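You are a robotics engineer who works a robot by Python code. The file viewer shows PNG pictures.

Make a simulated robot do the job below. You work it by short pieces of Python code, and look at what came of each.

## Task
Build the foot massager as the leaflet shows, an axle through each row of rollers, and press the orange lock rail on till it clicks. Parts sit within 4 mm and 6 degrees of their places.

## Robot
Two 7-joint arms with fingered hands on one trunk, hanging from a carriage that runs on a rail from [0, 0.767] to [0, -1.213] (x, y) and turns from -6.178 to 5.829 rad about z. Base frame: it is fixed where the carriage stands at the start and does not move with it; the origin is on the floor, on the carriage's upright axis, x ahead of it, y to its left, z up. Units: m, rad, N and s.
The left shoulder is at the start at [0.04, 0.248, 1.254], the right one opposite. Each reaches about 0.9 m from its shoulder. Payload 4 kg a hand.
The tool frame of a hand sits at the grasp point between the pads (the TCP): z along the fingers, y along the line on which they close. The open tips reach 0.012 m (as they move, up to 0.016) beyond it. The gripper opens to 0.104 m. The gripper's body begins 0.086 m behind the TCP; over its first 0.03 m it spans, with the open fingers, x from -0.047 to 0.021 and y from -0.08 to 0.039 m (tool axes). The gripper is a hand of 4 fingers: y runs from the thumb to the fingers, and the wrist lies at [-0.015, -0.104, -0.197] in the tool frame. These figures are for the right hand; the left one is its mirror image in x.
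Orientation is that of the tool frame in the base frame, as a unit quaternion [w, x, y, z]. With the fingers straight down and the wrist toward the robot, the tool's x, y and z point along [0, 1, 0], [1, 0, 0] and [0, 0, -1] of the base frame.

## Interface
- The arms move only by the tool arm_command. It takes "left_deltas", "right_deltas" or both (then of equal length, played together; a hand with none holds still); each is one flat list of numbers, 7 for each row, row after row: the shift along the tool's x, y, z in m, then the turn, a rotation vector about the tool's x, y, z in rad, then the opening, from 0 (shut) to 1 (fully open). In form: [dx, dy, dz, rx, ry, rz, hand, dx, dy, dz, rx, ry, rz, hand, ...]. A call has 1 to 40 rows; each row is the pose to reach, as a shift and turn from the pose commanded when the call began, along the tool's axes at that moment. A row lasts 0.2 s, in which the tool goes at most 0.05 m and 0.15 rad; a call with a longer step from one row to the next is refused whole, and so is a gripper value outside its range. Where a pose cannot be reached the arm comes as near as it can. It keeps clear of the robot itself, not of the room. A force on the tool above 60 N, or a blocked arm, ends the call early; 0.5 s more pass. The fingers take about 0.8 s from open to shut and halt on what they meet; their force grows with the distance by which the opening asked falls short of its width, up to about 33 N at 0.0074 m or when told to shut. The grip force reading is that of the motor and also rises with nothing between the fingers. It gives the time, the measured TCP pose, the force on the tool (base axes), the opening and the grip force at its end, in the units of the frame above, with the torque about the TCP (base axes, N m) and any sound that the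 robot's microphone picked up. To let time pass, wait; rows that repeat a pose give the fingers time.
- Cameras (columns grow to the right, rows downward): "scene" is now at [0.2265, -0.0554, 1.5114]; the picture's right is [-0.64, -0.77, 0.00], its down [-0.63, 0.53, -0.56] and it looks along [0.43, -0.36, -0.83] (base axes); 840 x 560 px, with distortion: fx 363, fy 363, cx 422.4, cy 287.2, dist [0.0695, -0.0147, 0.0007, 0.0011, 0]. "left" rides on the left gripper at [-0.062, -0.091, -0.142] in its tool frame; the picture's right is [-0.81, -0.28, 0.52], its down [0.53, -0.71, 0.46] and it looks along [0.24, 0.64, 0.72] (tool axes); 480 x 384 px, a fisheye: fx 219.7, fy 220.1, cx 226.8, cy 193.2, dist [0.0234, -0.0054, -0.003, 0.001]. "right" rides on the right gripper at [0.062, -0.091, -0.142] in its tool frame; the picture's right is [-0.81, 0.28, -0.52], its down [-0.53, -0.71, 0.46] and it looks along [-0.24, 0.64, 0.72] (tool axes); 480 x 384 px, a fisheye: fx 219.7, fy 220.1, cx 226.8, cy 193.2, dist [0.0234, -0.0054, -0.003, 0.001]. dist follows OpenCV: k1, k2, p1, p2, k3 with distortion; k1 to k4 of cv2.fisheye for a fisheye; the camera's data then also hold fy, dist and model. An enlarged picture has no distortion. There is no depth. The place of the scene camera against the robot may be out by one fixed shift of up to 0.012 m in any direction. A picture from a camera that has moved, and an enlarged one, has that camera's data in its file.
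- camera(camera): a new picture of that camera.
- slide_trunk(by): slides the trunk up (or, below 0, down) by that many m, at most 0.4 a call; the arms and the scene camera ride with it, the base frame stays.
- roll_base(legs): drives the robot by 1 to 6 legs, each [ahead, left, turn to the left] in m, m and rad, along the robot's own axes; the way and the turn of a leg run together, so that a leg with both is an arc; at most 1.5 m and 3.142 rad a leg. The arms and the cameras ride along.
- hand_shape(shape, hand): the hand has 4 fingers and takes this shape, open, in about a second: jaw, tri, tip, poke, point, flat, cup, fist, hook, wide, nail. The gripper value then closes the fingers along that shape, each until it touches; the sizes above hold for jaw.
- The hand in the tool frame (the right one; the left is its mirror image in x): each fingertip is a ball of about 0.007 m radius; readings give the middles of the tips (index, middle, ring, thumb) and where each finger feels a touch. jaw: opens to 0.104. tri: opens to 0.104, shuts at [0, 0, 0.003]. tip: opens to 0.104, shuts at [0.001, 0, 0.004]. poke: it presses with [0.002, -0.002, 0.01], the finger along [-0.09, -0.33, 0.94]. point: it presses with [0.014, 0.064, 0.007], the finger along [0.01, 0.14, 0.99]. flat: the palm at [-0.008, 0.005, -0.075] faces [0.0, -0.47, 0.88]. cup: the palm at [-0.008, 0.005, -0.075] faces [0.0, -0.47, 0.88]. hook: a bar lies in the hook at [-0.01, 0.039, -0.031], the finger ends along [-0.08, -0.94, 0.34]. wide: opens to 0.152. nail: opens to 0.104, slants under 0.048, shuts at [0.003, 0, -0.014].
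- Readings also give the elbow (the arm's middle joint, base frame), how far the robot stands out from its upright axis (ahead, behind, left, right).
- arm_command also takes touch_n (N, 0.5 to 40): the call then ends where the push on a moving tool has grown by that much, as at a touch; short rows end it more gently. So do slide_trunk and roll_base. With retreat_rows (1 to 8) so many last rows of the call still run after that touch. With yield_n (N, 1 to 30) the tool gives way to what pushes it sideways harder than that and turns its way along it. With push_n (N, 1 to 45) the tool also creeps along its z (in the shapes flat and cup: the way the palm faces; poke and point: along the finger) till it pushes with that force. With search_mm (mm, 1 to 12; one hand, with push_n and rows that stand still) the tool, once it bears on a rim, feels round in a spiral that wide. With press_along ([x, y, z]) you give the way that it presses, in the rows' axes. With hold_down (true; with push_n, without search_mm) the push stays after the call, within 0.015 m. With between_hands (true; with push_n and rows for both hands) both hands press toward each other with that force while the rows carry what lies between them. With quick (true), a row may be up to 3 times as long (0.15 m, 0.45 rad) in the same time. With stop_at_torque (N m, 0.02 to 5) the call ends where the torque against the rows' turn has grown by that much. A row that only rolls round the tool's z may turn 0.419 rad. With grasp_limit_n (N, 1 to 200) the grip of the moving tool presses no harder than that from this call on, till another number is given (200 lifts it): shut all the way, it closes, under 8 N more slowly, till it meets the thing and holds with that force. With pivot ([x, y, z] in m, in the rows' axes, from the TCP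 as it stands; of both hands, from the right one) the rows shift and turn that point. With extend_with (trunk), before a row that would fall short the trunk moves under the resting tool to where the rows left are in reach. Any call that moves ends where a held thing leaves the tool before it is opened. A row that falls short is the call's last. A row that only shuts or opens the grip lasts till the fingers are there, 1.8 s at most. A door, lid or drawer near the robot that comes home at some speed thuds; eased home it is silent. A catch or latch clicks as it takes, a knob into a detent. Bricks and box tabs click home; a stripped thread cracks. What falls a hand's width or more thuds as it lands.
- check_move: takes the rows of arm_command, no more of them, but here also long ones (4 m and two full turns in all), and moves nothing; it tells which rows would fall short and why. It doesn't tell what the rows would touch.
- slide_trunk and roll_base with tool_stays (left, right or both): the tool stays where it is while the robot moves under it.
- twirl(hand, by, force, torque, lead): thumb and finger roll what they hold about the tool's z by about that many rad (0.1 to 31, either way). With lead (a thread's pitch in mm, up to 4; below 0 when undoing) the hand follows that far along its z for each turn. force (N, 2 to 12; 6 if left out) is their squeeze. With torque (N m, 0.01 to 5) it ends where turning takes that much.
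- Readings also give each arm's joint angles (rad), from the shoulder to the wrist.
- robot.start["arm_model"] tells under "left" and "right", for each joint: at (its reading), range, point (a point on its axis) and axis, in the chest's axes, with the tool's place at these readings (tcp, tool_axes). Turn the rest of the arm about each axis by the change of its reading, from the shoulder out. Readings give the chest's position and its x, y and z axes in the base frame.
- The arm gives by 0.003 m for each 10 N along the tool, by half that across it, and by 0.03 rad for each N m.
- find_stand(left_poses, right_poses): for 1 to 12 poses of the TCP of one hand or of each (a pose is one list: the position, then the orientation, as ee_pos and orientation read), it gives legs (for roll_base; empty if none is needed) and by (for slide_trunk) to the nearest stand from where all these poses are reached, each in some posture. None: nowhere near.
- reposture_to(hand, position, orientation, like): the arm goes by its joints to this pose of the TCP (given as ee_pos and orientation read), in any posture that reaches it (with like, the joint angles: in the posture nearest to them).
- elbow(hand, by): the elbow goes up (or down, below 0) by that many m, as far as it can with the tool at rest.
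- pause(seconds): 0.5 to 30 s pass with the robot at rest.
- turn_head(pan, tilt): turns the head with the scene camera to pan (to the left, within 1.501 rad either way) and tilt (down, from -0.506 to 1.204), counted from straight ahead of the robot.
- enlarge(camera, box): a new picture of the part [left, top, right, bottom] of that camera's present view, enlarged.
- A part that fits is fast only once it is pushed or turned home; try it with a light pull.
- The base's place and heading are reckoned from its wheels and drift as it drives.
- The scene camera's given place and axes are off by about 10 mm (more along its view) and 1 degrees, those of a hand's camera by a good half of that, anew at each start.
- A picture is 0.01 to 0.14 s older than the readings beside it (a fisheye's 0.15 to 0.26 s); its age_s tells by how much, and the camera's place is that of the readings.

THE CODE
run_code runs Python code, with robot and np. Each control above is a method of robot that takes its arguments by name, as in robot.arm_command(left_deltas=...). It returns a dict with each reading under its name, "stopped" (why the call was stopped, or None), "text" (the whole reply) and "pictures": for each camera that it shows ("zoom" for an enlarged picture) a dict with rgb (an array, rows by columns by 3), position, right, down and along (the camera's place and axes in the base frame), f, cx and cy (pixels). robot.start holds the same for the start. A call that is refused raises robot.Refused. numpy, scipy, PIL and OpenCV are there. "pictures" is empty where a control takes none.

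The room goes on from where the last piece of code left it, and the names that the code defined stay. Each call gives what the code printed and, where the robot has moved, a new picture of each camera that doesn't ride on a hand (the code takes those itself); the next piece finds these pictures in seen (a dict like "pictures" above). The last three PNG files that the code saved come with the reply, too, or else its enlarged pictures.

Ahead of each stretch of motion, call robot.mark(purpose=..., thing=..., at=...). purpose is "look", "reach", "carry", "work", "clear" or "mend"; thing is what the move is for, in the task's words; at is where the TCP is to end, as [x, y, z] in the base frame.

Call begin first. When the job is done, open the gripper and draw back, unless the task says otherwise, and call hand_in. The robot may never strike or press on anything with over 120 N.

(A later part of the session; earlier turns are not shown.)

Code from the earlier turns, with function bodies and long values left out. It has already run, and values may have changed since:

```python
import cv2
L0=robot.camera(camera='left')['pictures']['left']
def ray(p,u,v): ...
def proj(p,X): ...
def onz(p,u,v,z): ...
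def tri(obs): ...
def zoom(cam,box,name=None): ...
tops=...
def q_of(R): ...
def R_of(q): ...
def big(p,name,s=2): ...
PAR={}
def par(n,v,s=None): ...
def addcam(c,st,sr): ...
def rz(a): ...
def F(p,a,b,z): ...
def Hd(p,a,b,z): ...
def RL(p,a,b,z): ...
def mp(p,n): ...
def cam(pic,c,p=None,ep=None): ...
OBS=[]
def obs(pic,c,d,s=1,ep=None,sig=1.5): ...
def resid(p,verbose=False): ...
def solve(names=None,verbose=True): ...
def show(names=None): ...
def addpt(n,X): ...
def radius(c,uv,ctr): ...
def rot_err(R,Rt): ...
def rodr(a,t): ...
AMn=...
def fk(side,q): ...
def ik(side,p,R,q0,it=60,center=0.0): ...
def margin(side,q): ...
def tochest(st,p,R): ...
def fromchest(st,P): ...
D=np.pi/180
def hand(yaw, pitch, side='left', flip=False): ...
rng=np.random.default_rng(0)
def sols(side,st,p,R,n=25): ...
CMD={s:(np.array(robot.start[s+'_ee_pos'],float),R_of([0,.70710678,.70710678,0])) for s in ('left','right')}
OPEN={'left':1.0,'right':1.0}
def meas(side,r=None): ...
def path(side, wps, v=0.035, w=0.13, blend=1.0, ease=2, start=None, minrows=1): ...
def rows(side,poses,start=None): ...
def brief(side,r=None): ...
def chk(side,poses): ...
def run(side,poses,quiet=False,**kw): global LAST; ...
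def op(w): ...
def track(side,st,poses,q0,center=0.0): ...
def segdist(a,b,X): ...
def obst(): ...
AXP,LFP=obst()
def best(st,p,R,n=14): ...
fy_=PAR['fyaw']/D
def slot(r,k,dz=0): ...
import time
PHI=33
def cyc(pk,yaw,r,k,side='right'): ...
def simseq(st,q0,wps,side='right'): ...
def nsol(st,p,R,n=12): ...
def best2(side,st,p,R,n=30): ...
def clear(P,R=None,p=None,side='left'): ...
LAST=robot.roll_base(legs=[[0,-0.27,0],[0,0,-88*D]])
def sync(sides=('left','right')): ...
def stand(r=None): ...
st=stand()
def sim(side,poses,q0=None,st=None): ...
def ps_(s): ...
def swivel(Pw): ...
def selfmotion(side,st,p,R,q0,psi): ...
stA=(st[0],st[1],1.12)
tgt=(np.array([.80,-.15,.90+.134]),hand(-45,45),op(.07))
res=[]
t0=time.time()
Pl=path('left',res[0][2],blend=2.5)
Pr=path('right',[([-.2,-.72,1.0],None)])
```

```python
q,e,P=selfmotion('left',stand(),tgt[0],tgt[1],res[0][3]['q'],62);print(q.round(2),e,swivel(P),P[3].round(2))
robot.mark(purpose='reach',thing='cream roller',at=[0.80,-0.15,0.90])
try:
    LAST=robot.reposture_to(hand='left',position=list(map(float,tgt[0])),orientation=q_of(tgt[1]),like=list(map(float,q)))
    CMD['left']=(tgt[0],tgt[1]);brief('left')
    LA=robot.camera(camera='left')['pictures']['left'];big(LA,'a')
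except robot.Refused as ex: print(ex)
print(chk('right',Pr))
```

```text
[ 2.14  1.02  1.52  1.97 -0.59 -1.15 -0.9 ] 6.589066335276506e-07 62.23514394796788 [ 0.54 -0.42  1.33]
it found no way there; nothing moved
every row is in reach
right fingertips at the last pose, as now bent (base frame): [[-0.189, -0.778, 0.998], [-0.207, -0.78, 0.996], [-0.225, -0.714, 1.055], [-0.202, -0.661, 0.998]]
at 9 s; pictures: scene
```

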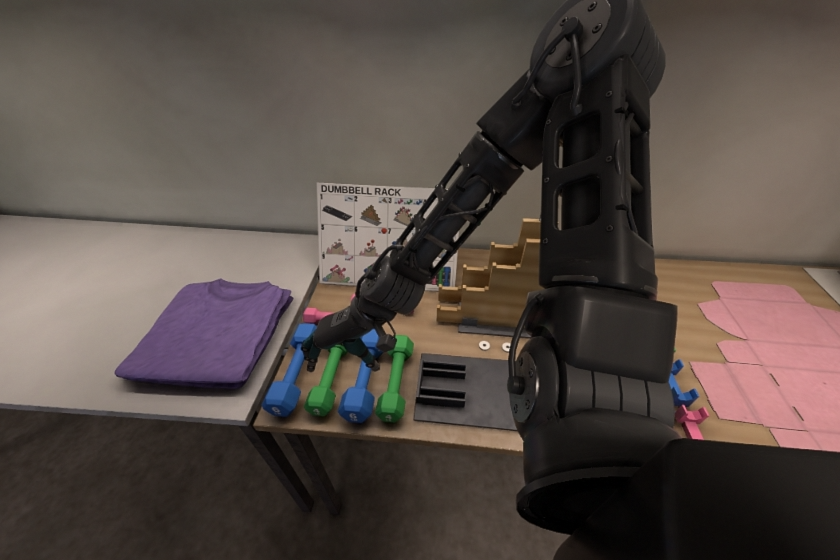

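```python
def fkw(side,q,st=None):
    st=st or stand();t,R,P,_=fk(side,q);return fromchest(st,t[None])[0],rz(st[1])@R,fromchest(st,P)
qa=np.array(LAST['left_joint angles']);qb=q.copy()
for t in np.linspace(0,1,7):
    p,R,P=fkw('left',qa+(qb-qa)*t);print((qa+(qb-qa)*t).round(2),p.round(2),R[:,2].round(2),P[3].round(2))
ok=0
for o in res[:40]:
    P=path('left',o[2],blend=2.5);t=chk('left',P).split('\n')[0]
    if 'every' in t: print(round(o[1]),o[3:]);ok+=1
    if ok>4:break
print(ok)
```

```text
[ 0.54 -0.12 -0.78  2.   -0.18 -2.    0.7 ] [-0.03 -0.73  1.04] [-0. -0. -1.] [ 0.19 -0.49  0.99]
[ 0.81  0.07 -0.39  1.99 -0.25 -1.86  0.43] [ 0.17 -0.87  1.2 ] [ 0.14 -0.35 -0.93] [ 0.27 -0.56  1.05]
[ 1.07  0.26 -0.01  1.99 -0.31 -1.72  0.16] [ 0.42 -0.84  1.41] [ 0.38 -0.58 -0.73] [ 0.34 -0.59  1.13]
[ 1.34  0.45  0.37  1.98 -0.38 -1.58 -0.1 ] [ 0.64 -0.65  1.54] [ 0.62 -0.59 -0.53] [ 0.41 -0.59  1.22]
[ 1.61  0.64  0.76  1.98 -0.45 -1.43 -0.37] [ 0.79 -0.38  1.51] [ 0.75 -0.45 -0.48] [ 0.47 -0.55  1.29]
[ 1.87  0.83  1.14  1.98 -0.52 -1.29 -0.63] [ 0.84 -0.18  1.31] [ 0.71 -0.38 -0.59] [ 0.51 -0.48  1.33]
[ 2.14  1.02  1.52  1.97 -0.59 -1.15 -0.9 ] [ 0.8  -0.15  1.03] [ 0.5  -0.5  -0.71] [ 0.54 -0.42  1.33]
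117 ({'e': np.float64(0.0002), 'm': 0.0, 'c': 0.109, 'q': array([ 0.81,  0.77,  2.11,  1.97, -0.19, -1.46, -0.17]), 'el': array([ 0.5 , -0.44,  1.1 ]), 'dq': 0.12}, 38, array([ 0.28, -0.79,  1.1 ]), array([ 0.68, -0.43,  1.13]), array([217.,  72., 293.,  82.]))
125 ({'e': np.float64(0.0002), 'm': 0.0, 'c': 0.08, 'q': array([ 0.68,  0.71,  2.13,  1.97, -0.13, -1.47, -0.07]), 'el': array([ 0.49, -0.43,  1.07]), 'dq': 0.13}, 40, array([ 0.3 , -0.84,  1.04]), array([ 0.61, -0.5 ,  1.14]), array([258.,  77., 289.,  84.]))
132 ({'e': np.float64(0.0002), 'm': 0.0, 'c': 0.049, 'q': array([ 0.55,  0.65,  2.14,  1.97, -0.05, -1.48,  0.04]), 'el': array([ 0.47, -0.41,  1.04]), 'dq': 0.11}, 37, array([ 0.38, -0.7 ,  1.08]), array([ 0.74, -0.43,  1.07]), array([230.,  72., 284.,  83.]))
136 ({'e': np.float64(0.0002), 'm': 0.0, 'c': 0.04, 'q': array([ 0.49,  0.62,  2.14,  1.97, -0.02, -1.48,  0.1 ]), 'el': array([ 0.46, -0.4 ,  1.03]), 'dq': 0.11}, 39, array([ 0.36, -0.83,  1.05]), array([ 0.68, -0.39,  1.1 ]), array([228.,  82., 292.,  74.]))
138 ({'e': np.float64(0.0002), 'm': 0.0, 'c': 0.038, 'q': array([ 0.47,  0.61,  2.14,  1.97, -0.01, -1.48,  0.11]), 'el': array([ 0.46, -0.4 ,  1.02]), 'dq': 0.12}, 38, array([ 0.29, -0.79,  1.1 ]), array([ 0.6 , -0.53,  1.08]), array([207.,  75., 278.,  82.]))
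5
at 9 s; pictures: scene
```

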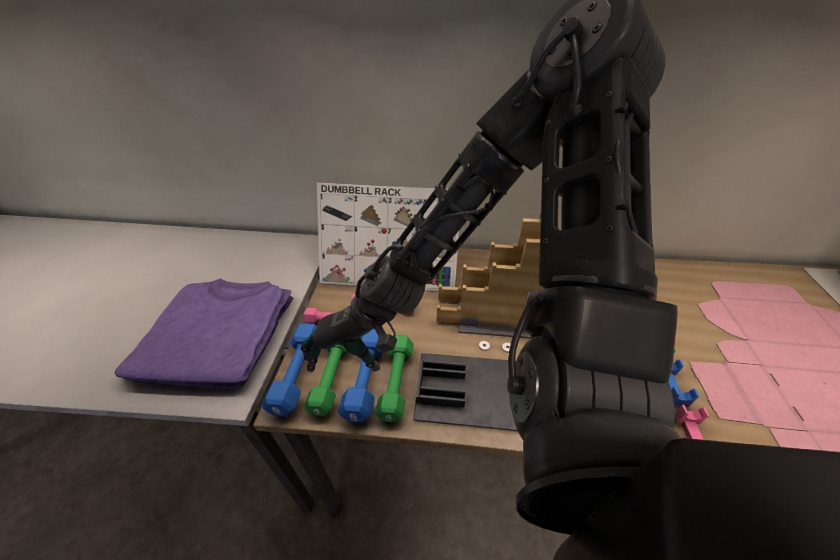

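```python
for o in res[:40]:
    P=path('left',o[2],blend=2.5)
    if 'every' in chk('left',P).split('\n')[0] and len(P)<=40: break
Pr=path('right',[([-.2,-.74,1.0],None)],minrows=len(P))
print(len(P),len(Pr),robot.check_move(left_deltas=rows('left',P),right_deltas=rows('right',Pr))['text'].split('\n')[0])
robot.mark(purpose='reach',thing='cream roller',at=[0.80,-0.15,1.03])
LAST=robot.arm_command(left_deltas=rows('left',P),right_deltas=rows('right',Pr))
CMD['left']=P[-1][:2];CMD['right']=Pr[-1][:2];OPEN['left']=P[-1][2]
brief('left');brief('right');print(swivel(fkw('left',LAST['left_joint angles'])[2]))
LAST=robot.turn_head(pan=1.42,tilt=0.62)
LA=robot.camera(camera='left')['pictures']['left'];big(LA,'a')
```

```text
38 38 every row is in reach
t17.1 stop=None pos=[ 0.8013 -0.1503  1.0335] err=[ 1.3 -0.3 -0.5] rerr=[-0.2 -0.3 -0.1] F=[-0.3, -0.3, 0.9] w=0.073 g=0.1 q=[0.915, 0.813, 2.086, 1.97, -0.234, -1.436, -0.25] el=[0.5066, -0.4462, 1.1164] chest=[0.0004, -0.2722, 1.2525]
    ["left joints allow a turn about the tool's z of: [3.665, -2.269]", "right joints allow a turn about the tool's z of: [1.396, -0.698]"]
t17.1 stop=None pos=[-0.2004 -0.7404  1.0013] err=[-0.4 -0.4  1.3] rerr=[0. 0. 0.] F=[0.0, -1.2, -0.3] w=0.1018 g=0.1 q=[-0.73, 2.34, 0.464, 2.332, 0.881, -0.817, 1.731] el=[-0.4613, -0.5007, 1.4123] chest=[0.0004, -0.2722, 1.2525]
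    ["left joints allow a turn about the tool's z of: [3.665, -2.269]", "right joints allow a turn about the tool's z of: [1.396, -0.698]"]
111.53240574668015
at 20 s; pictures: scene, a.png
```

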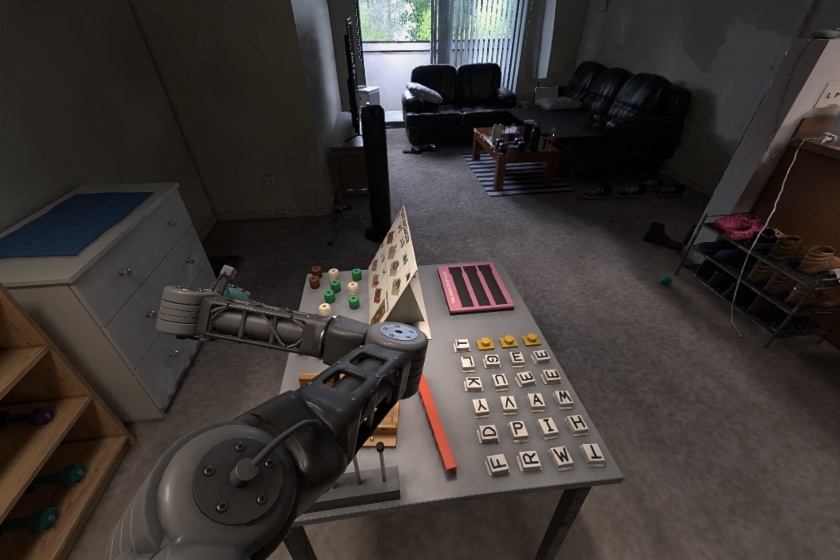

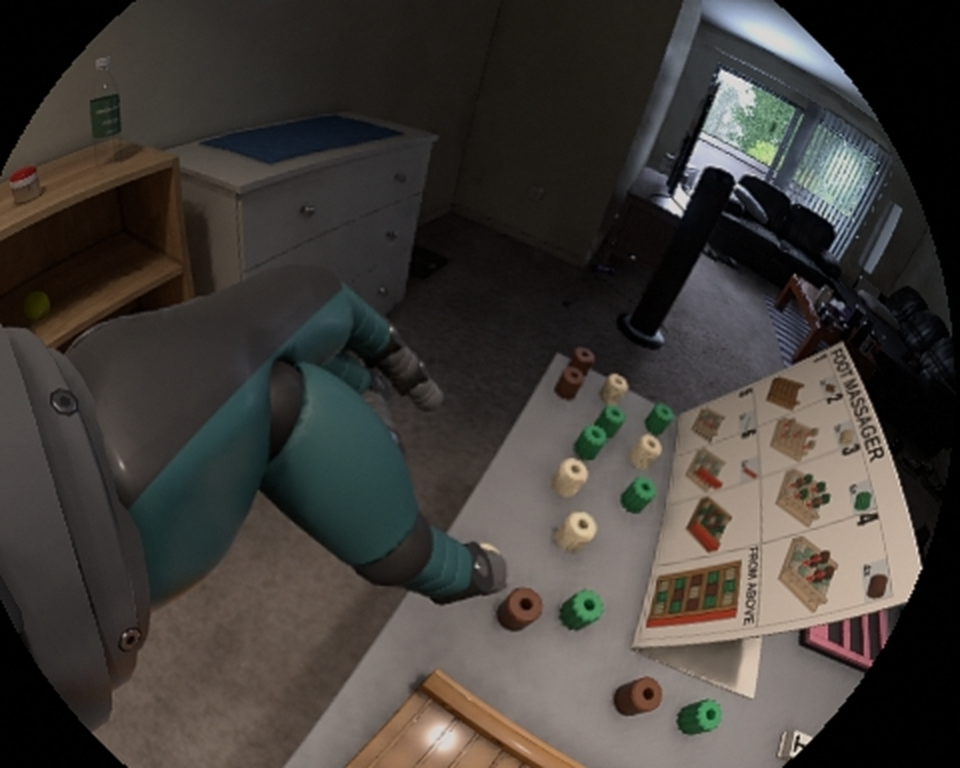

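```python
from scipy.ndimage import map_coordinates,gaussian_filter
OBS[:]=[(a,b,'e0',d,e) for a,b,c,d,e in OBS]
par('e0_x',0,.004);par('e0_y',0,.006);par('e0_a',0,.01)
def snap(c='left'): return robot.camera(camera=c)['pictures'][c]
def zoom_at(base,c,pts,m=4,cn=None,minw=40):
    uv=proj(cam(base,cn or c),pts);lo=uv.min(0)-m;hi=uv.max(0)+m;ctr=(lo+hi)/2;h=np.maximum((hi-lo)/2,minw/2)
    H,W=base['rgb'].shape[:2];b=[max(0,ctr[0]-h[0]),max(0,ctr[1]-h[1]),min(W,ctr[0]+h[0]),min(H,ctr[1]+h[1])]
    return robot.enlarge(camera=c,box=[int(round(x)) for x in b])['pictures']['zoom']
def cube(X,r): return np.array(X)+r*np.array([[i,j,k] for i in(-1,1) for j in(-1,1) for k in(-1,1)])
def warp(pic,cq,X0,e1,e2,half,res):
    g=np.arange(-half,half+res/2,res);A,B=np.meshgrid(g,g);P=X0+A[...,None]*e1+B[...,None]*e2
    uv=proj(cq,P.reshape(-1,3)).reshape(*A.shape,2).astype(np.float32)
    return cv2.remap(pic['rgb'],uv[...,0],uv[...,1],cv2.INTER_LINEAR),g
def circ_fit(img,g,radii,search,sign=1):
    L=np.log(gaussian_filter(img.astype(float).sum(2),1.2)+15);gy,gx=np.gradient(L);res=g[1]-g[0];best=(-9,)
    mag=np.hypot(gx,gy)+1e-9;k=np.minimum(mag,.06)/mag;gx=gx*k;gy=gy*k
    for r in radii:
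        n=int(r/res)+3;yy,xx=np.mgrid[-n:n+1,-n:n+1];d=np.hypot(xx,yy)+1e-9;w=np.exp(-.5*((d-r/res)/.9)**2);w/=w.sum()
        S=sign*(cv2.filter2D(gx,-1,w*xx/d)+cv2.filter2D(gy,-1,w*yy/d));A,B=np.meshgrid(g,g);S[np.hypot(A,B)>search]=-9
        i,j=np.unravel_index(S.argmax(),S.shape)
        if S[i,j]>best[0]:best=(float(S[i,j]),g[j],g[i],r)
    return best
EX,EY,EZ=np.eye(3)
def find_bore(base,c,X,search=.012,cn=None):
    z=zoom_at(base,c,cube(X,.012+search),m=0,cn=cn);cq=cam(z,cn or c)
    img,g=warp(z,cq,np.array(X),EX,EY,.009+search,.00015);s,a,b,r=circ_fit(img,g,[.0056,.0059,.0062,.0065],search)
    Xn=np.array(X)+[a,b,0];return z,Xn,proj(cq,Xn)[0],s,r,img
ROLL=list(tops)
def look_rollers(base,names,add=True,search=.012,c='left',cn=None,thr=.02,pr=True):
    out={}
    for n in names:
        X=mp(PAR,('top',n));cb=cam(base,cn or c);d=X-cb['position']
        if d@cb['along']/np.linalg.norm(d)<.5: continue
        try: z,Xn,uv,s,r,img=find_bore(base,c,X,search,cn)
        except robot.Refused as ex: continue
        if pr: print(n,((Xn-X)[:2]*1000).round(1),round(s,3),round(r*1000,1),'ok' if s>thr else 'WEAK',end=' | ')
        if s>thr:
            out[n]=Xn
            if add: OBS.append(({k:v for k,v in z.items() if k!='rgb'},cn or c,None,[(('top',n),tuple(uv))],max(1,z['f']*.0012)))
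    print();return out
o=look_rollers(LA,[n for n in ROLL if n!='c5'],search=.016)
ZB=zoom('left',[170,320,300,384]);big(ZB,'a')
```

```text
b_far1 [ 5.8 -1.3] 0.058 6.5 ok | b_far2 [ 6.1 -1.6] 0.058 6.5 ok | c1 [ 6.1 -1.6] 0.046 6.5 ok | g1 [ 5.8 -1.9] 0.054 6.5 ok | g2 [ 6.2 -1.9] 0.056 6.5 ok | g3 [ 6.2 -1.7] 0.057 6.5 ok | c2 [ 6.4 -2. ] 0.05 6.5 ok | g4 [ 6.2 -2. ] 0.058 6.5 ok | c3 [ 6.2 -1.9] 0.053 6.5 ok | c4 [ 5.9 -1.9] 0.056 6.5 ok | g5 [ 5.6 -1.6] 0.06 6.5 ok | b3 [ 5.6 -1.6] 0.06 6.5 ok | b4 [ 5.5 -1.6] 0.06 6.5 ok | g6 [ 4.6 -1.6] 0.059 6.5 ok |
at 20 s; pictures: a.png
```

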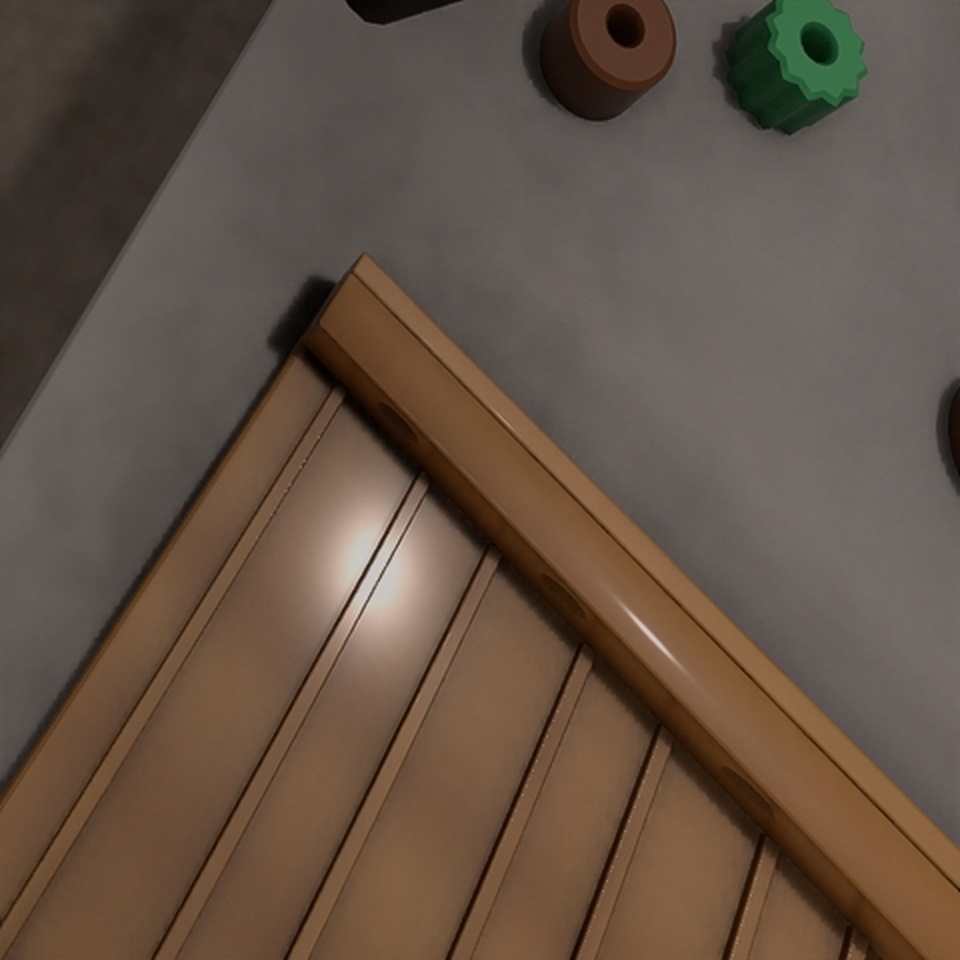

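```python
obs(ZB,'left',{('fto',1):(365,252),('fti',1):(319,323),('fbi',1):(302,345)},2,sig=1)
robot.mark(purpose='reach',thing='cream roller',at=[0.80,-0.15,0.90])
LAST=robot.elbow(hand='left',by=0.2);brief('left');print(swivel(fkw('left',LAST['left_joint angles'])[2]))
if LAST['left_elbow'][2]>1.2:
    z0=LAST['chest position'][2]
    LAST=robot.slide_trunk(by=-0.134)
    for s_ in CMD: CMD[s_]=(CMD[s_][0]+[0,0,-0.134],CMD[s_][1])
    brief('left');brief('right')
    LB=snap();big(LB,'a')
```

```text
t22.4 stop=None pos=[ 0.8008 -0.1505  1.0333] err=[ 0.8 -0.5 -0.7] rerr=[-0.1 -0.2 -0. ] F=[-0.2, 0.4, 0.0] w=0.073 g=0.0 q=[2.014, 1.014, 1.588, 1.974, -0.564, -1.187, -0.841] el=[0.5449, -0.4277, 1.3148] chest=[-0.0007, -0.2718, 1.2524]
66.62220228289634
t24.6 stop=None pos=[ 0.8012 -0.1501  0.8998] err=[ 1.2 -0.1 -0.2] rerr=[-0.1 -0.2 -0. ] F=[0.2, 0.3, 0.4] w=0.073 g=0.1 q=[2.011, 1.018, 1.593, 1.972, -0.562, -1.187, -0.845] el=[0.5444, -0.4275, 1.1818] chest=[-0.0, -0.2723, 1.1192]
t24.6 stop=None pos=[-0.1999 -0.7413  0.8658] err=[ 0.1 -1.3 -0.2] rerr=[0. 0. 0.] F=[-0.3, 0.5, -0.1] w=0.1018 g=0.0 q=[-0.731, 2.34, 0.464, 2.33, 0.881, -0.817, 1.733] el=[-0.4655, -0.5033, 1.2777] chest=[-0.0, -0.2723, 1.1192]
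at 25 s; pictures: scene, a.png
```

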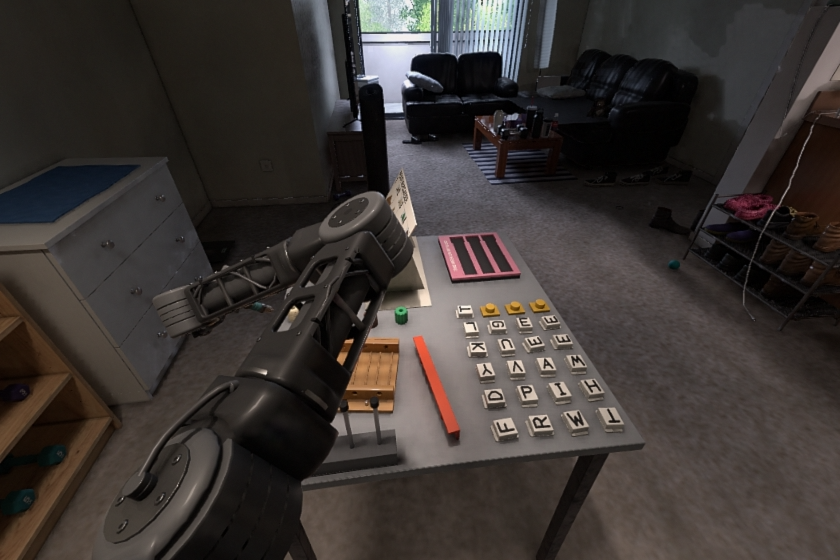

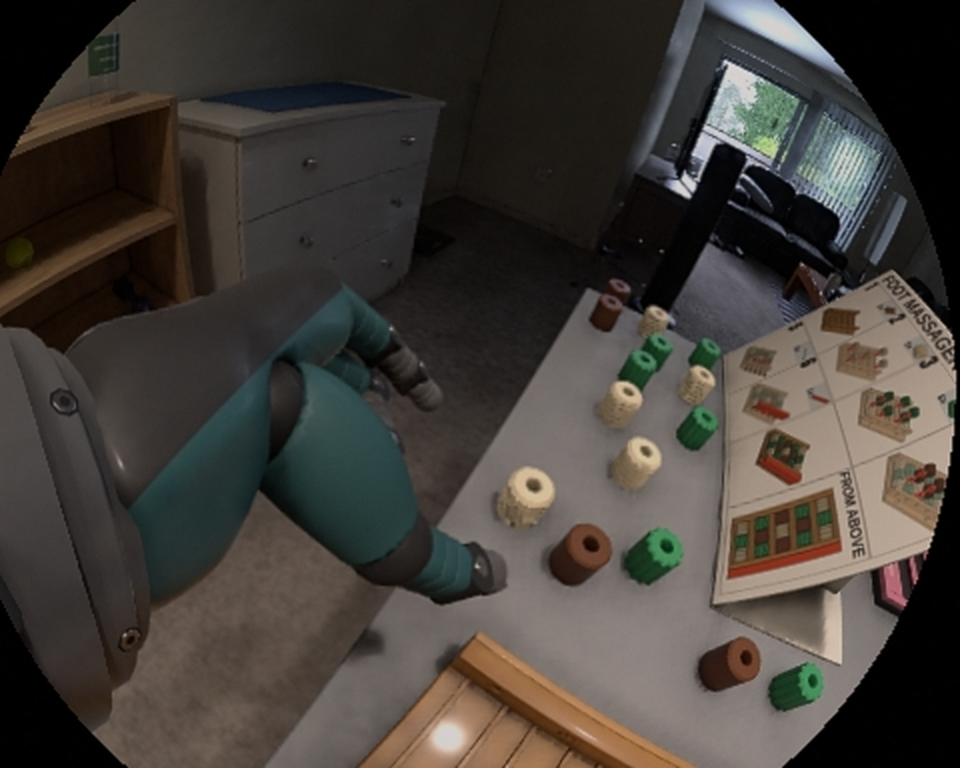

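```python
def find_bore(base,c,X,search=.012,cn=None):
    z=zoom_at(base,c,cube(X,.012+search),m=0,cn=cn);cq=cam(z,cn or c)
    img,g=warp(z,cq,np.array(X),EX,EY,.010+search,.00015);s,a,b,r=circ_fit(img,g,[.0062,.0065,.0068,.0071],search)
    Xn=np.array(X)+[a,b,0];return z,Xn,proj(cq,Xn)[0],s,r,img
o=look_rollers(LB,ROLL,search=.016)
ZB2=zoom('left',[185,305,300,384]);big(ZB2,'a')
t0=time.time();SD=solve(verbose=False);print(time.time()-t0)
show([n for n in PAR if n.startswith(('left','e0'))]+'zt fx fy fyaw G P Lh Hr Hh Hw hP b_far1_x b_far1_y c5_x c5_y'.split())
```

```text
b_far1 [ 2.1 -2. ] 0.059 6.5 ok | b_far2 [ 2.7 -2.3] 0.059 6.5 ok | c1 [ 2.7 -1.8] 0.05 6.5 ok | g1 [ 3.  -1.7] 0.056 6.5 ok | g2 [ 3.4 -2.3] 0.058 6.5 ok | g3 [ 3.9 -2.3] 0.058 6.5 ok | c2 [ 3.9 -2.1] 0.05 6.5 ok | g4 [ 4.2 -2.1] 0.056 6.5 ok | c3 [ 4.3 -2.4] 0.053 6.5 ok | c4 [ 4.5 -2.4] 0.056 6.5 ok | g5 [ 4.6 -2. ] 0.059 6.5 ok | b3 [ 4.6 -2.1] 0.06 6.5 ok | c5 [ 4.9 -2.3] 0.058 6.5 ok | b4 [ 4.9 -1.8] 0.06 6.5 ok | g6 [ 4.  -1.5] 0.056 6.5 ok | 
6.295081615447998
left_t0 0.0010±0.0015, left_r0 -0.0033±0.0011, left_t1 0.0017±0.0024, left_r1 0.0013±0.0011, left_t2 -0.0012±0.0030, left_r2 0.0014±0.0016, e0_x 0.0006±0.0017, e0_y -0.0036±0.0026, e0_a -0.0025±0.0012, zt 0.7534±0.0028, fx 0.6839±0.0025, fy -0.3270±0.0021, fyaw -0.1502±0.0020, G 0.0605±0.0003, P 0.0520±0.0002, Lh 0.1336±0.0004, Hr 0.0377±0.0007, Hh 0.0314±0.0004, Hw 0.0426±0.0005, hP 0.0500±0.0002, b_far1_x 1.2940±0.0030, b_far1_y -0.1902±0.0020, c5_x 0.9008±0.0025, c5_y -0.1951±0.0020
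at 25 s; pictures: a.png
```

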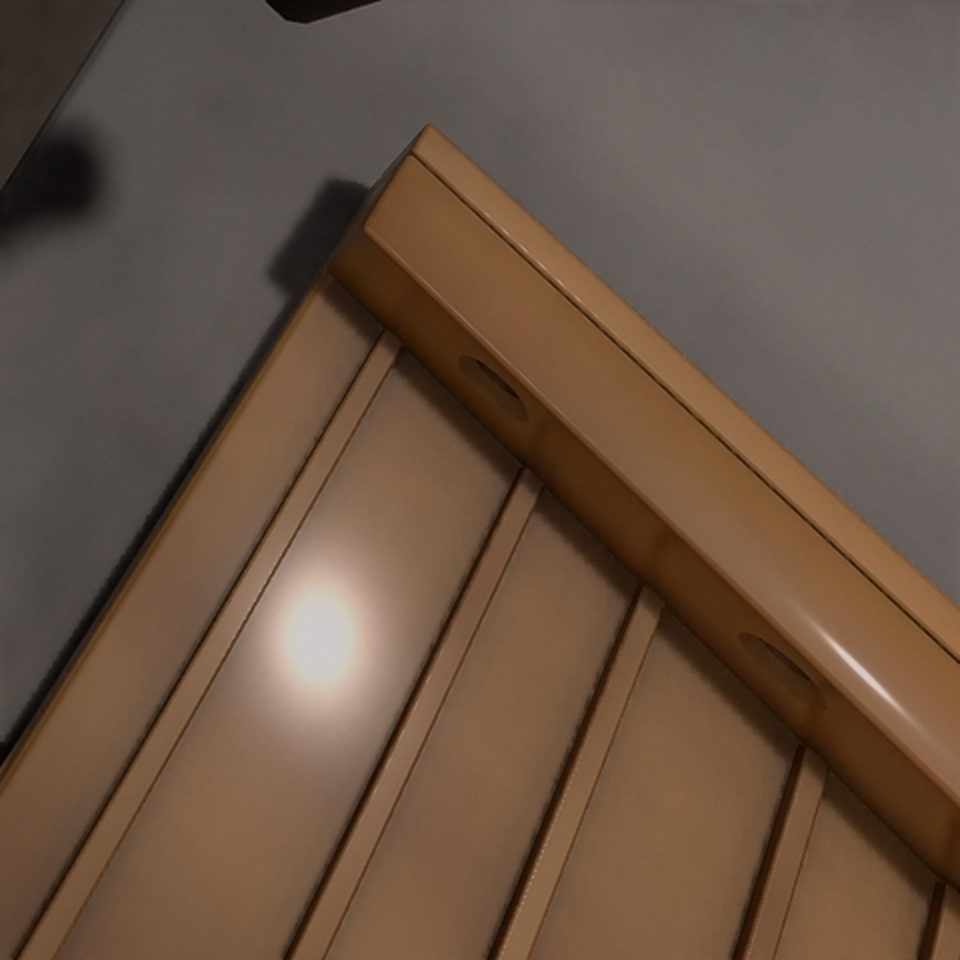

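```python
obs(ZB2,'left',{('fto',1):(430,122),('fti',1):(364,230),('fbi',1):(326,271),('fh',1):(494,388),('fh',2):(783,671),('rib',1,1):(393,340),('rib',1,-1):(533,477),('rib',2,1):(651,597),('rib',2,-1):(816,758)},2,sig=1.5)
SD=solve(verbose=False);show('zt fx fy fyaw Hr ribb ribh c5_x c5_y'.split())
H0=0.020
def pick_pose(n,yaw,phi=None):
    R=hand(yaw,phi or PHI);X=np.array([PAR[n+'_x'],PAR[n+'_y'],PAR['zt']+H0]);return X-0.003*R[:,2],R
pk,Rp=pick_pose('c5',-60)
pre=pk-0.045*Rp[:,2]+[0,0,.012]
P=path('left',[(pre,Rp,op(.058))],v=.03)
s=sim('left',P);print(ps_(s),swivel(s['T'][-1][2]))
robot.mark(purpose='reach',thing='cream roller',at=pk.tolist())
run('left',P)
LC=snap();big(LC,'a')
o=look_rollers(LC,['c5','b3','g5','c4','c3','g4'],search=.008)
```

```text
zt 0.7536±0.0028, fx 0.6830±0.0024, fy -0.3270±0.0021, fyaw -0.1501±0.0018, Hr 0.0373±0.0006, ribb 0.0146±0.0001, ribh 0.0138±0.0004, c5_x 0.9003±0.0024, c5_y -0.1950±0.0020
{'e': np.float64(0.0), 'm': 0.58, 'c': 0.088, 'q': array([ 2.08,  1.43,  1.77,  1.4 , -0.56, -1.26, -0.98]), 'el': array([ 0.58, -0.31,  1.12]), 'dq': 0.13} 55.31966823155502
t26.4 stop=None pos=[ 0.8819 -0.1611  0.8092] err=[ 1.7 -1.  -2.6] rerr=[-0.1 -0.   0. ] F=[-0.1, 0.4, -1.1] w=0.0594 g=0.1 q=[2.08, 1.44, 1.778, 1.391, -0.559, -1.251, -0.99] el=[0.5767, -0.3104, 1.1221] chest=[-0.0001, -0.2724, 1.1192]
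    ["left joints allow a turn about the tool's z of: [1.222, -2.094]"]
c5 [-2.5  2.7] 0.058 6.5 ok | b3 [-2.2  3. ] 0.06 6.5 ok | g5 [-2.5  3.6] 0.059 6.5 ok | c4 [-3.9  3.5] 0.055 6.5 ok | c3 [-5.2  3.3] 0.053 6.5 ok | g4 [-5.2  4.4] 0.053 6.5 ok |
at 26 s; pictures: scene, a.png
```

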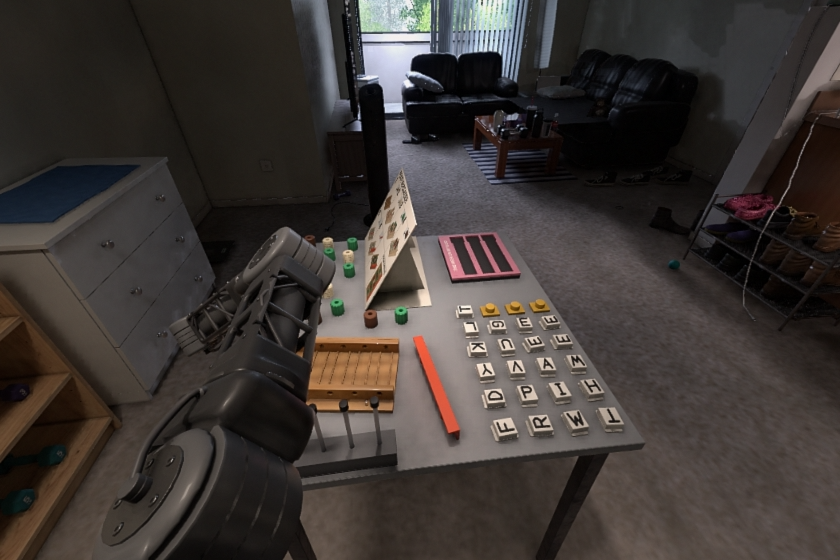

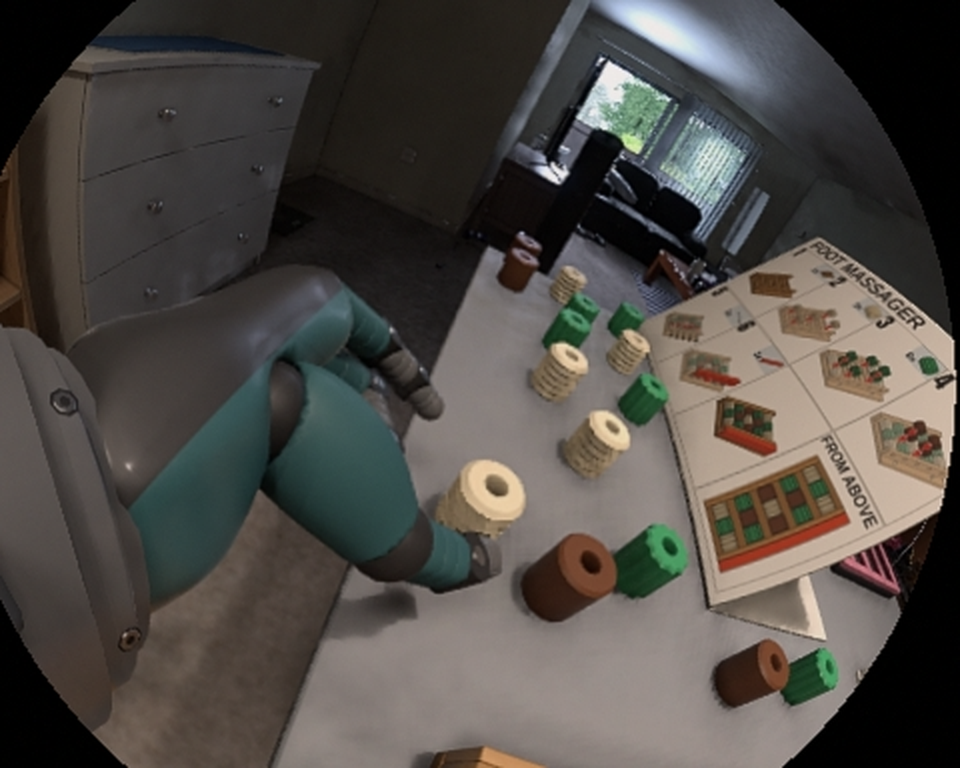

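```python
VIEWS={}
def vkey(pic): return tuple(np.round(pic['position'],4))
def regview(pic,name,off=(0,0,0),st=.0008,sr=.002):
    VIEWS[vkey(pic)]=name
    for i in range(3): par(f'{name}_t{i}',off[i],st);par(f'{name}_r{i}',0,sr)
def cam(pic,c,p=None,ep=None):
    p=p or PAR
    Rc=np.stack([pic['right'],pic['down'],pic['along']],1).astype(float);Rc=1.5*Rc-.5*Rc@Rc.T@Rc
    pos=np.array(pic['position'])+Rc@np.array([p[f'{c}_t{i}'] for i in range(3)])
    Rc=Rc@rotv([p[f'{c}_r{i}'] for i in range(3)])
    v=VIEWS.get(vkey(pic))
    if v: pos=pos+[p[f'{v}_t{i}'] for i in range(3)];Rc=rotv([p[f'{v}_r{i}'] for i in range(3)])@Rc
    if ep:
        Rz=rz(p[ep+'_a']);c0=np.array([.75,-.3,0]);pos=Rz@(pos-c0)+c0+np.array([p[ep+'_x'],p[ep+'_y'],0]);Rc=Rz@Rc
    q=dict(pic);q.update(position=pos,right=Rc[:,0],down=Rc[:,1],along=Rc[:,2]);return q
def rotv(v):
    v=np.array(v,float);n=np.linalg.norm(v);return np.eye(3) if n<1e-12 else rodr(v/n,n)
for pic,n in ((L0,'v0'),(LA,'vA'),(LB,'vB'),(LC,'vC')): regview(pic,n,st=.001)
t0=time.time();SD=solve(verbose=False);print(time.time()-t0)
show([n for n in PAR if n.startswith(('left','vA','vB','vC'))]+'zt fx fy fyaw G P Hr Hh hP c5_x c5_y'.split())
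```

```text
7.979464292526245
left_t0 0.0009±0.0018, left_r0 0.0002±0.0019, left_t1 0.0012±0.0024, left_r1 0.0015±0.0021, left_t2 0.0007±0.0025, left_r2 0.0050±0.0027, vA_t0 -0.0005±0.0007, vA_r0 -0.0005±0.0017, vA_t1 -0.0002±0.0008, vA_r1 0.0003±0.0015, vA_t2 -0.0000±0.0008, vA_r2 0.0004±0.0013, vB_t0 -0.0003±0.0007, vB_r0 0.0003±0.0016, vB_t1 0.0005±0.0007, vB_r1 -0.0005±0.0013, vB_t2 -0.0005±0.0007, vB_r2 -0.0000±0.0013, vC_t0 0.0008±0.0008, vC_r0 -0.0001±0.0018, vC_t1 -0.0003±0.0008, vC_r1 -0.0006±0.0017, vC_t2 0.0006±0.0009, vC_r2 -0.0002±0.0015, zt 0.7517±0.0032, fx 0.6851±0.0025, fy -0.3249±0.0022, fyaw -0.1531±0.0032, G 0.0607±0.0004, P 0.0521±0.0003, Hr 0.0377±0.0007, Hh 0.0315±0.0005, hP 0.0499±0.0003, c5_x 0.9035±0.0025, c5_y -0.1933±0.0021
at 26 s; pictures: none, as the robot has not moved
```

```python
def adapt(side='left',k=.6,kr=.3):
    p,R=meas(side);pc,Rc=CMD[side];CMD[side]=(pc+k*(p-pc),rotv(kr*rot_err(Rc,R))@Rc)
adapt(k=.8)
pk,Rp=pick_pose('c5',-60)
P=path('left',[(pk-0.015*Rp[:,2]+[0,0,.002],Rp),(pk,Rp)],v=.015,blend=.6)
run('left',P)
run('left',[(pk,Rp,0.0)],grasp_limit_n=15)
print([l for l in LAST['text'].split('\n') if l.startswith('left')])
LD=snap();ZD=zoom('left',[170,170,290,310]);big(ZD,'a')
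```

```text
t27.7 stop=None pos=[ 0.9001 -0.1915  0.7745] err=[-2.1 -0.4  1.1] rerr=[-0.2  0.   0.1] F=[0.4, -0.1, 0.1] w=0.0594 g=0.0 q=[2.14, 1.48, 1.869, 1.292, -0.572, -1.124, -1.082] el=[0.5761, -0.3008, 1.112] chest=[-0.0002, -0.2723, 1.1192]
    ["left joints allow a turn about the tool's z of: [1.047, -1.92]"]
t29.6 stop=None pos=[ 0.9    -0.1915  0.7747] err=[-2.2 -0.4  1.3] rerr=[-0.3 -0.   0.1] F=[0.2, 0.6, 0.0] w=0.0297 g=15.4 q=[2.14, 1.48, 1.869, 1.293, -0.572, -1.124, -1.082] el=[0.5733, -0.3036, 1.1147] chest=[-0.0002, -0.2723, 1.1192]
    ['left_touch: [[-0.0007, 0.0154, 0.0042], -, -, [-0.0005, -0.0201, 0.0025]]', "left joints allow a turn about the tool's z of: [1.047, -1.92]"]
['left_ee_pos: [0.9, -0.1915, 0.7747]', 'left_orientation: [0.415, 0.438, 0.761, -0.24]', 'left_wrist_force: [0.2, 0.6, 0.0]', 'left_mean force: [-0.02, 0.14, -0.19]', 'left_torque: [-0.01, 0.02, 0.0]', 'left_width: 0.0297', 'left_finger_force: 15.4', 'left_shape: tip', 'left_fingertips: [[-0.0012, 0.0187, 0.0041], [0.0092, -0.0029, -0.0521], [0.024, -0.0079, -0.0602], [0.0003, -0.0252, 0.0025]]', 'left_touch: [[-0.0007, 0.0154, 0.0042], -, -, [-0.0005, -0.0201, 0.0025]]', 'left_joint angles: [2.14, 1.48, 1.869, 1.293, -0.572, -1.124, -1.082]', 'left_elbow: [0.5733, -0.3036, 1.1147]', "left joints allow a turn about the tool's z of: [1.047, -1.92]"]
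at 30 s; pictures: scene, a.png
```

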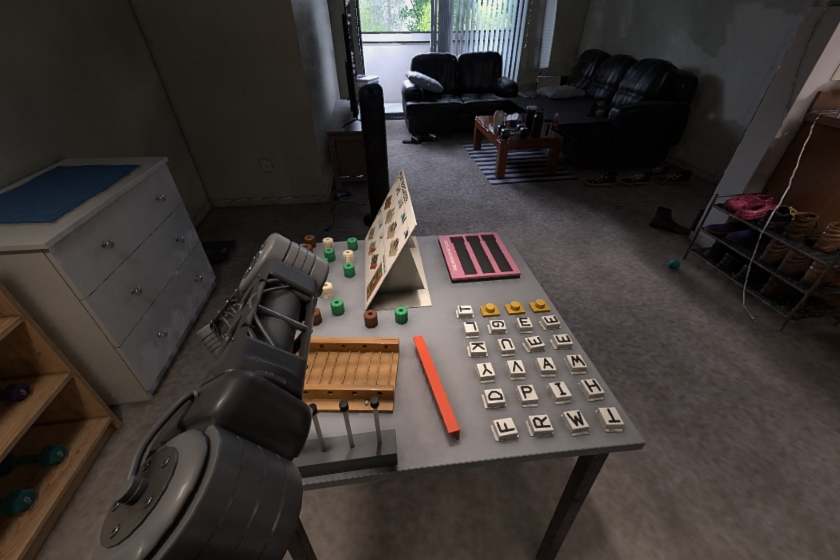

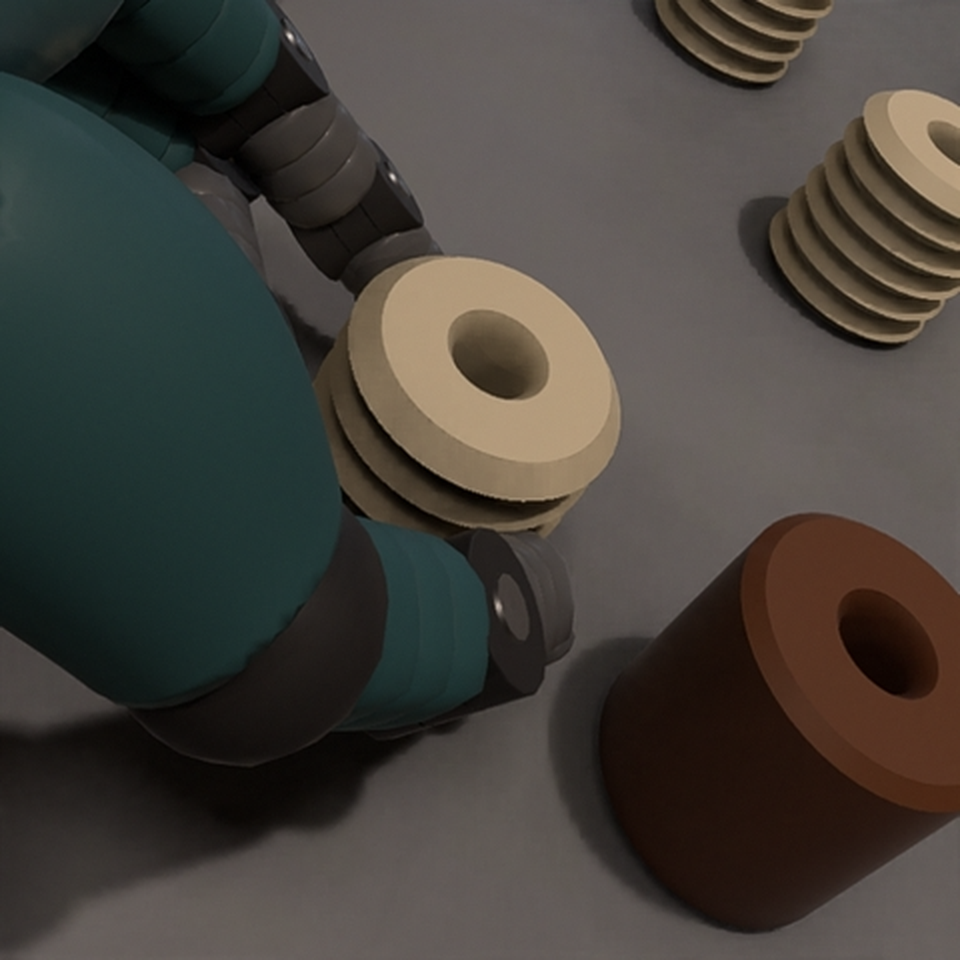

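```python
def hand_spheres(w=.036,shape='tip'):
    h=w/2
    S=[(0,h+.002,.004,.007),(-.003,h+.010,-.012,.008),(-.006,.5*h+.028,-.035,.009),(-.01,.028,-.07,.012),
       (0,-h-.006,.004,.009),(0,-h-.012,-.015,.011),(-.003,-.5*h-.026,-.045,.013),(-.005,-.03,-.075,.018),
       (.026,.003,-.038,.008),(.028,.026,-.042,.009),(.015,-.044,-.117,.035),(.015,-.07,-.15,.045),(.015,-.104,-.197,.055),(-.065,-.099,-.151,.022)]
    S+=[(.009,.008,-.028,.008),(.009,.03,-.035,.009)] if shape=='tip' else [(.009,h+.002,.004,.007),(.009,h+.01,-.012,.008),(.009,.5*h+.028,-.035,.009),(-.009,h+.002,.004,.007)]
    for x in (-.007,.013,.033):
        for y,z in ((.024,-.075),(0,-.092),(-.025,-.11)): S.append((x,y,z,.014))
    return np.array(S)
STAND={n:None for n in ROLL}     # rollers still upright on the table
PLACED={}                         # (row,k): a-position
AXIN=[1,2,3,4,5]                  # axles still in the holder
RAIL_ON_TABLE=True
def sd_box(X,c,yaw,half):
    q=np.abs((X-c)@rz(yaw))-half;return np.linalg.norm(np.maximum(q,0),axis=-1)+np.minimum(q.max(-1),0)
def sd_cyl(X,c,ax,r,hl):
    d=X-c;t=d@ax;q=np.stack([np.linalg.norm(d-t[...,None]*ax,axis=-1)-r,np.abs(t)-hl],-1);return np.linalg.norm(np.maximum(q,0),axis=-1)+np.minimum(q.max(-1),0)
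def sds(X,skip=()):
    p=PAR;zt=p['zt'];o={}
    o['table']=sd_box(X,np.array([.885,-.537,zt-.015]),0,np.array([.437,.385,.015]))
    o['farwall']=sd_box(X,F(p,p['G']+p['Tf']/2,0,p['Hw']/2),p['fyaw'],np.array([p['Tf']/2,p['Lh'],p['Hw']/2]))
    o['nearwall']=sd_box(X,F(p,-p['G']-p['Tn']/2,0,p['Hw']/2),p['fyaw'],np.array([p['Tn']/2,p['Lh'],p['Hw']/2]))
    o['base']=sd_box(X,F(p,(p['G']-p['Le'])/2,0,p['Hb']/2),p['fyaw'],np.array([(p['G']+p['Le'])/2,p['Lh'],p['Hb']/2]))
    o['holder']=sd_box(X,Hd(p,0,0,p['hH']/2),p['hyaw'],np.array([p['hW'],p['hL'],p['hH']/2]))
    for i in AXIN:o[f'ax{i}']=sd_cyl(X,Hd(p,0,(3-i)*p['hP'],p['aH']/2),EZ,.0075,p['aH']/2)
    n=np.array([0,.866,.5]);u=np.array([0,-.5,.866]);d=X-np.array([1.112,-.383,zt])-.15*u+.03*n
    q=np.abs(np.stack([d[...,0],d@n,d@u],-1))-[.212,.03,.15];o['leaflet']=np.linalg.norm(np.maximum(q,0),axis=-1)+np.minimum(q.max(-1),0)
    if RAIL_ON_TABLE:o['rail']=sd_box(X,RL(p,0,0,p['rH']/2),p['ryaw'],np.array([p['rL'],p['rW'],p['rH']/2]))
    for k in STAND:o[k]=sd_cyl(X,np.array([p[k+'_x'],p[k+'_y'],zt+.019]),EZ,.018,.019)
    for (r,k),a in PLACED.items():o[f'r{r}{k}']=sd_cyl(X,F(p,a,(3-r)*p['P'],p['Hb']+.018),rz(p['fyaw'])[:,0],.018,.019)
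    return {k:v for k,v in o.items() if k not in skip}
def hclear(poses,extra=None,skip=(),shape='tip',w=None,n=3):
    X=[];Rr=[]
    for p,R,o in poses:
        S=hand_spheres(w or max(o*.104,.02),shape)
        if extra is not None:S=np.r_[S,extra]
        X.append(p+S[:,:3]@R.T);Rr.append(S[:,3])
    X=np.array(X);Rr=np.array(Rr);out=[]
    for k,v in sds(X,skip).items():
        d=v-Rr;i,j=np.unravel_index(d.argmin(),d.shape);out.append((round(float(d[i,j])*1000),k,int(i),int(j)))
    return sorted(out)[:n]
def plan(make,nvar,psi=58,tries=40,side='left',hc=None,**kw):
    # make(u) -> waypoints, u in [-1,1]^nvar ; picks the path that ends with the wanted elbow swivel
    best=None;sg=1.0
    for k in range(tries):
        u=np.zeros(nvar) if k==0 else np.clip((best[1] if k>tries//3 else 0)+rng.normal(0,.6 if k<=tries//3 else .25,nvar),-1,1)
        P=path(side,make(u),**kw);s=sim(side,P);ps=swivel(s['T'][-1][2]);qe=s['T'][-1][0]
        c=s['e']*800+max(0,abs(ps-psi)-6)/15+max(0,s['dq']-.16)*8+max(0,.15-s['m'])*8+max(0,.03-s['c'])*100+len(P)*.05+.1*u@u
        if hc is not None:c+=max(0,hc[0]-hclear(P[hc[1]:len(P)-hc[2]],**hc[3])[0][0])*.3
        if best is None or c<best[0]:best=(c,u,P,s,ps)
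    print('plan',round(best[0],2),best[1].round(2),len(best[2]),'rows psi',round(best[4]),ps_(best[3]));return best[2]
regview(LD,'vD',st=.001)
o=look_rollers(LD,['b3','g5','c4','c3','g4','b4','g6'],search=.008)
z,Xn,uv,s_,r_,img=find_bore(LD,'left',mp(PAR,('top','c5')),.008);print(Xn,s_,r_)
p_,R_=meas('left');print('top in tool',(R_.T@(Xn-p_)*1000).round(1),'centre',(R_.T@(Xn-[0,0,.019]-p_)*1000).round(1))
HELD0=(z,uv)
del STAND['c5']
fy_=PAR['fyaw']/D;Rs=hand(fy_,90+PHI)
above=slot(3,2,.055)
def mk(u): return [(pk+[0,0,.045],Rp),((pk+above)/2+[.04*u[0],.04*u[1],.075+.02*u[2]],rotv(np.array([1,0,0])*.3*u[3])@hand(-35+25*u[4],78+20*u[5])),(above+[0,0,.02],Rs),(above,Rs)]
ROLSP=np.array([[0,-.002,.003,.026]])
P=plan(mk,6,hc=(15,3,1,dict(extra=ROLSP,w=.036)))
print(hclear(P[2:],extra=ROLSP,w=.036),chk('left',P).split('\n')[0])
```

```text
b3 [-0.6 -0.1] 0.058 6.5 ok | g5 [-0.6 -0.4] 0.057 6.8 ok | c4 [ 0.3 -0.1] 0.053 6.5 ok | c3 [0.5 0.2] 0.052 6.5 ok | g4 [ 0.9 -0.4] 0.052 6.5 ok | b4 [-0.6 -1.3] 0.052 6.8 ok | 
[ 0.89596452 -0.19583133  0.78938171] 0.05804510636476452 0.0068
top in tool [-13.3  -5.7  -6.5] centre [ 2.7 -5.7  3.8]
plan 3.04 [-0.33  0.59  0.36 -1.    0.59  0.35] 18 rows psi 82 {'e': np.float64(0.0002), 'm': 0.47, 'c': 0.067, 'q': array([ 1.51,  0.52,  1.84,  1.47, -2.39, -1.42,  0.94]), 'el': array([ 0.44, -0.57,  1.09]), 'dq': 0.23}
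[(21, 'b3', 0, 25), (44, 'base', 15, 25), (44, 'nearwall', 15, 25)] every row is in reach
at 30 s; pictures: scene, 166_zoom.png, 167_zoom.png, 168_zoom.png
```

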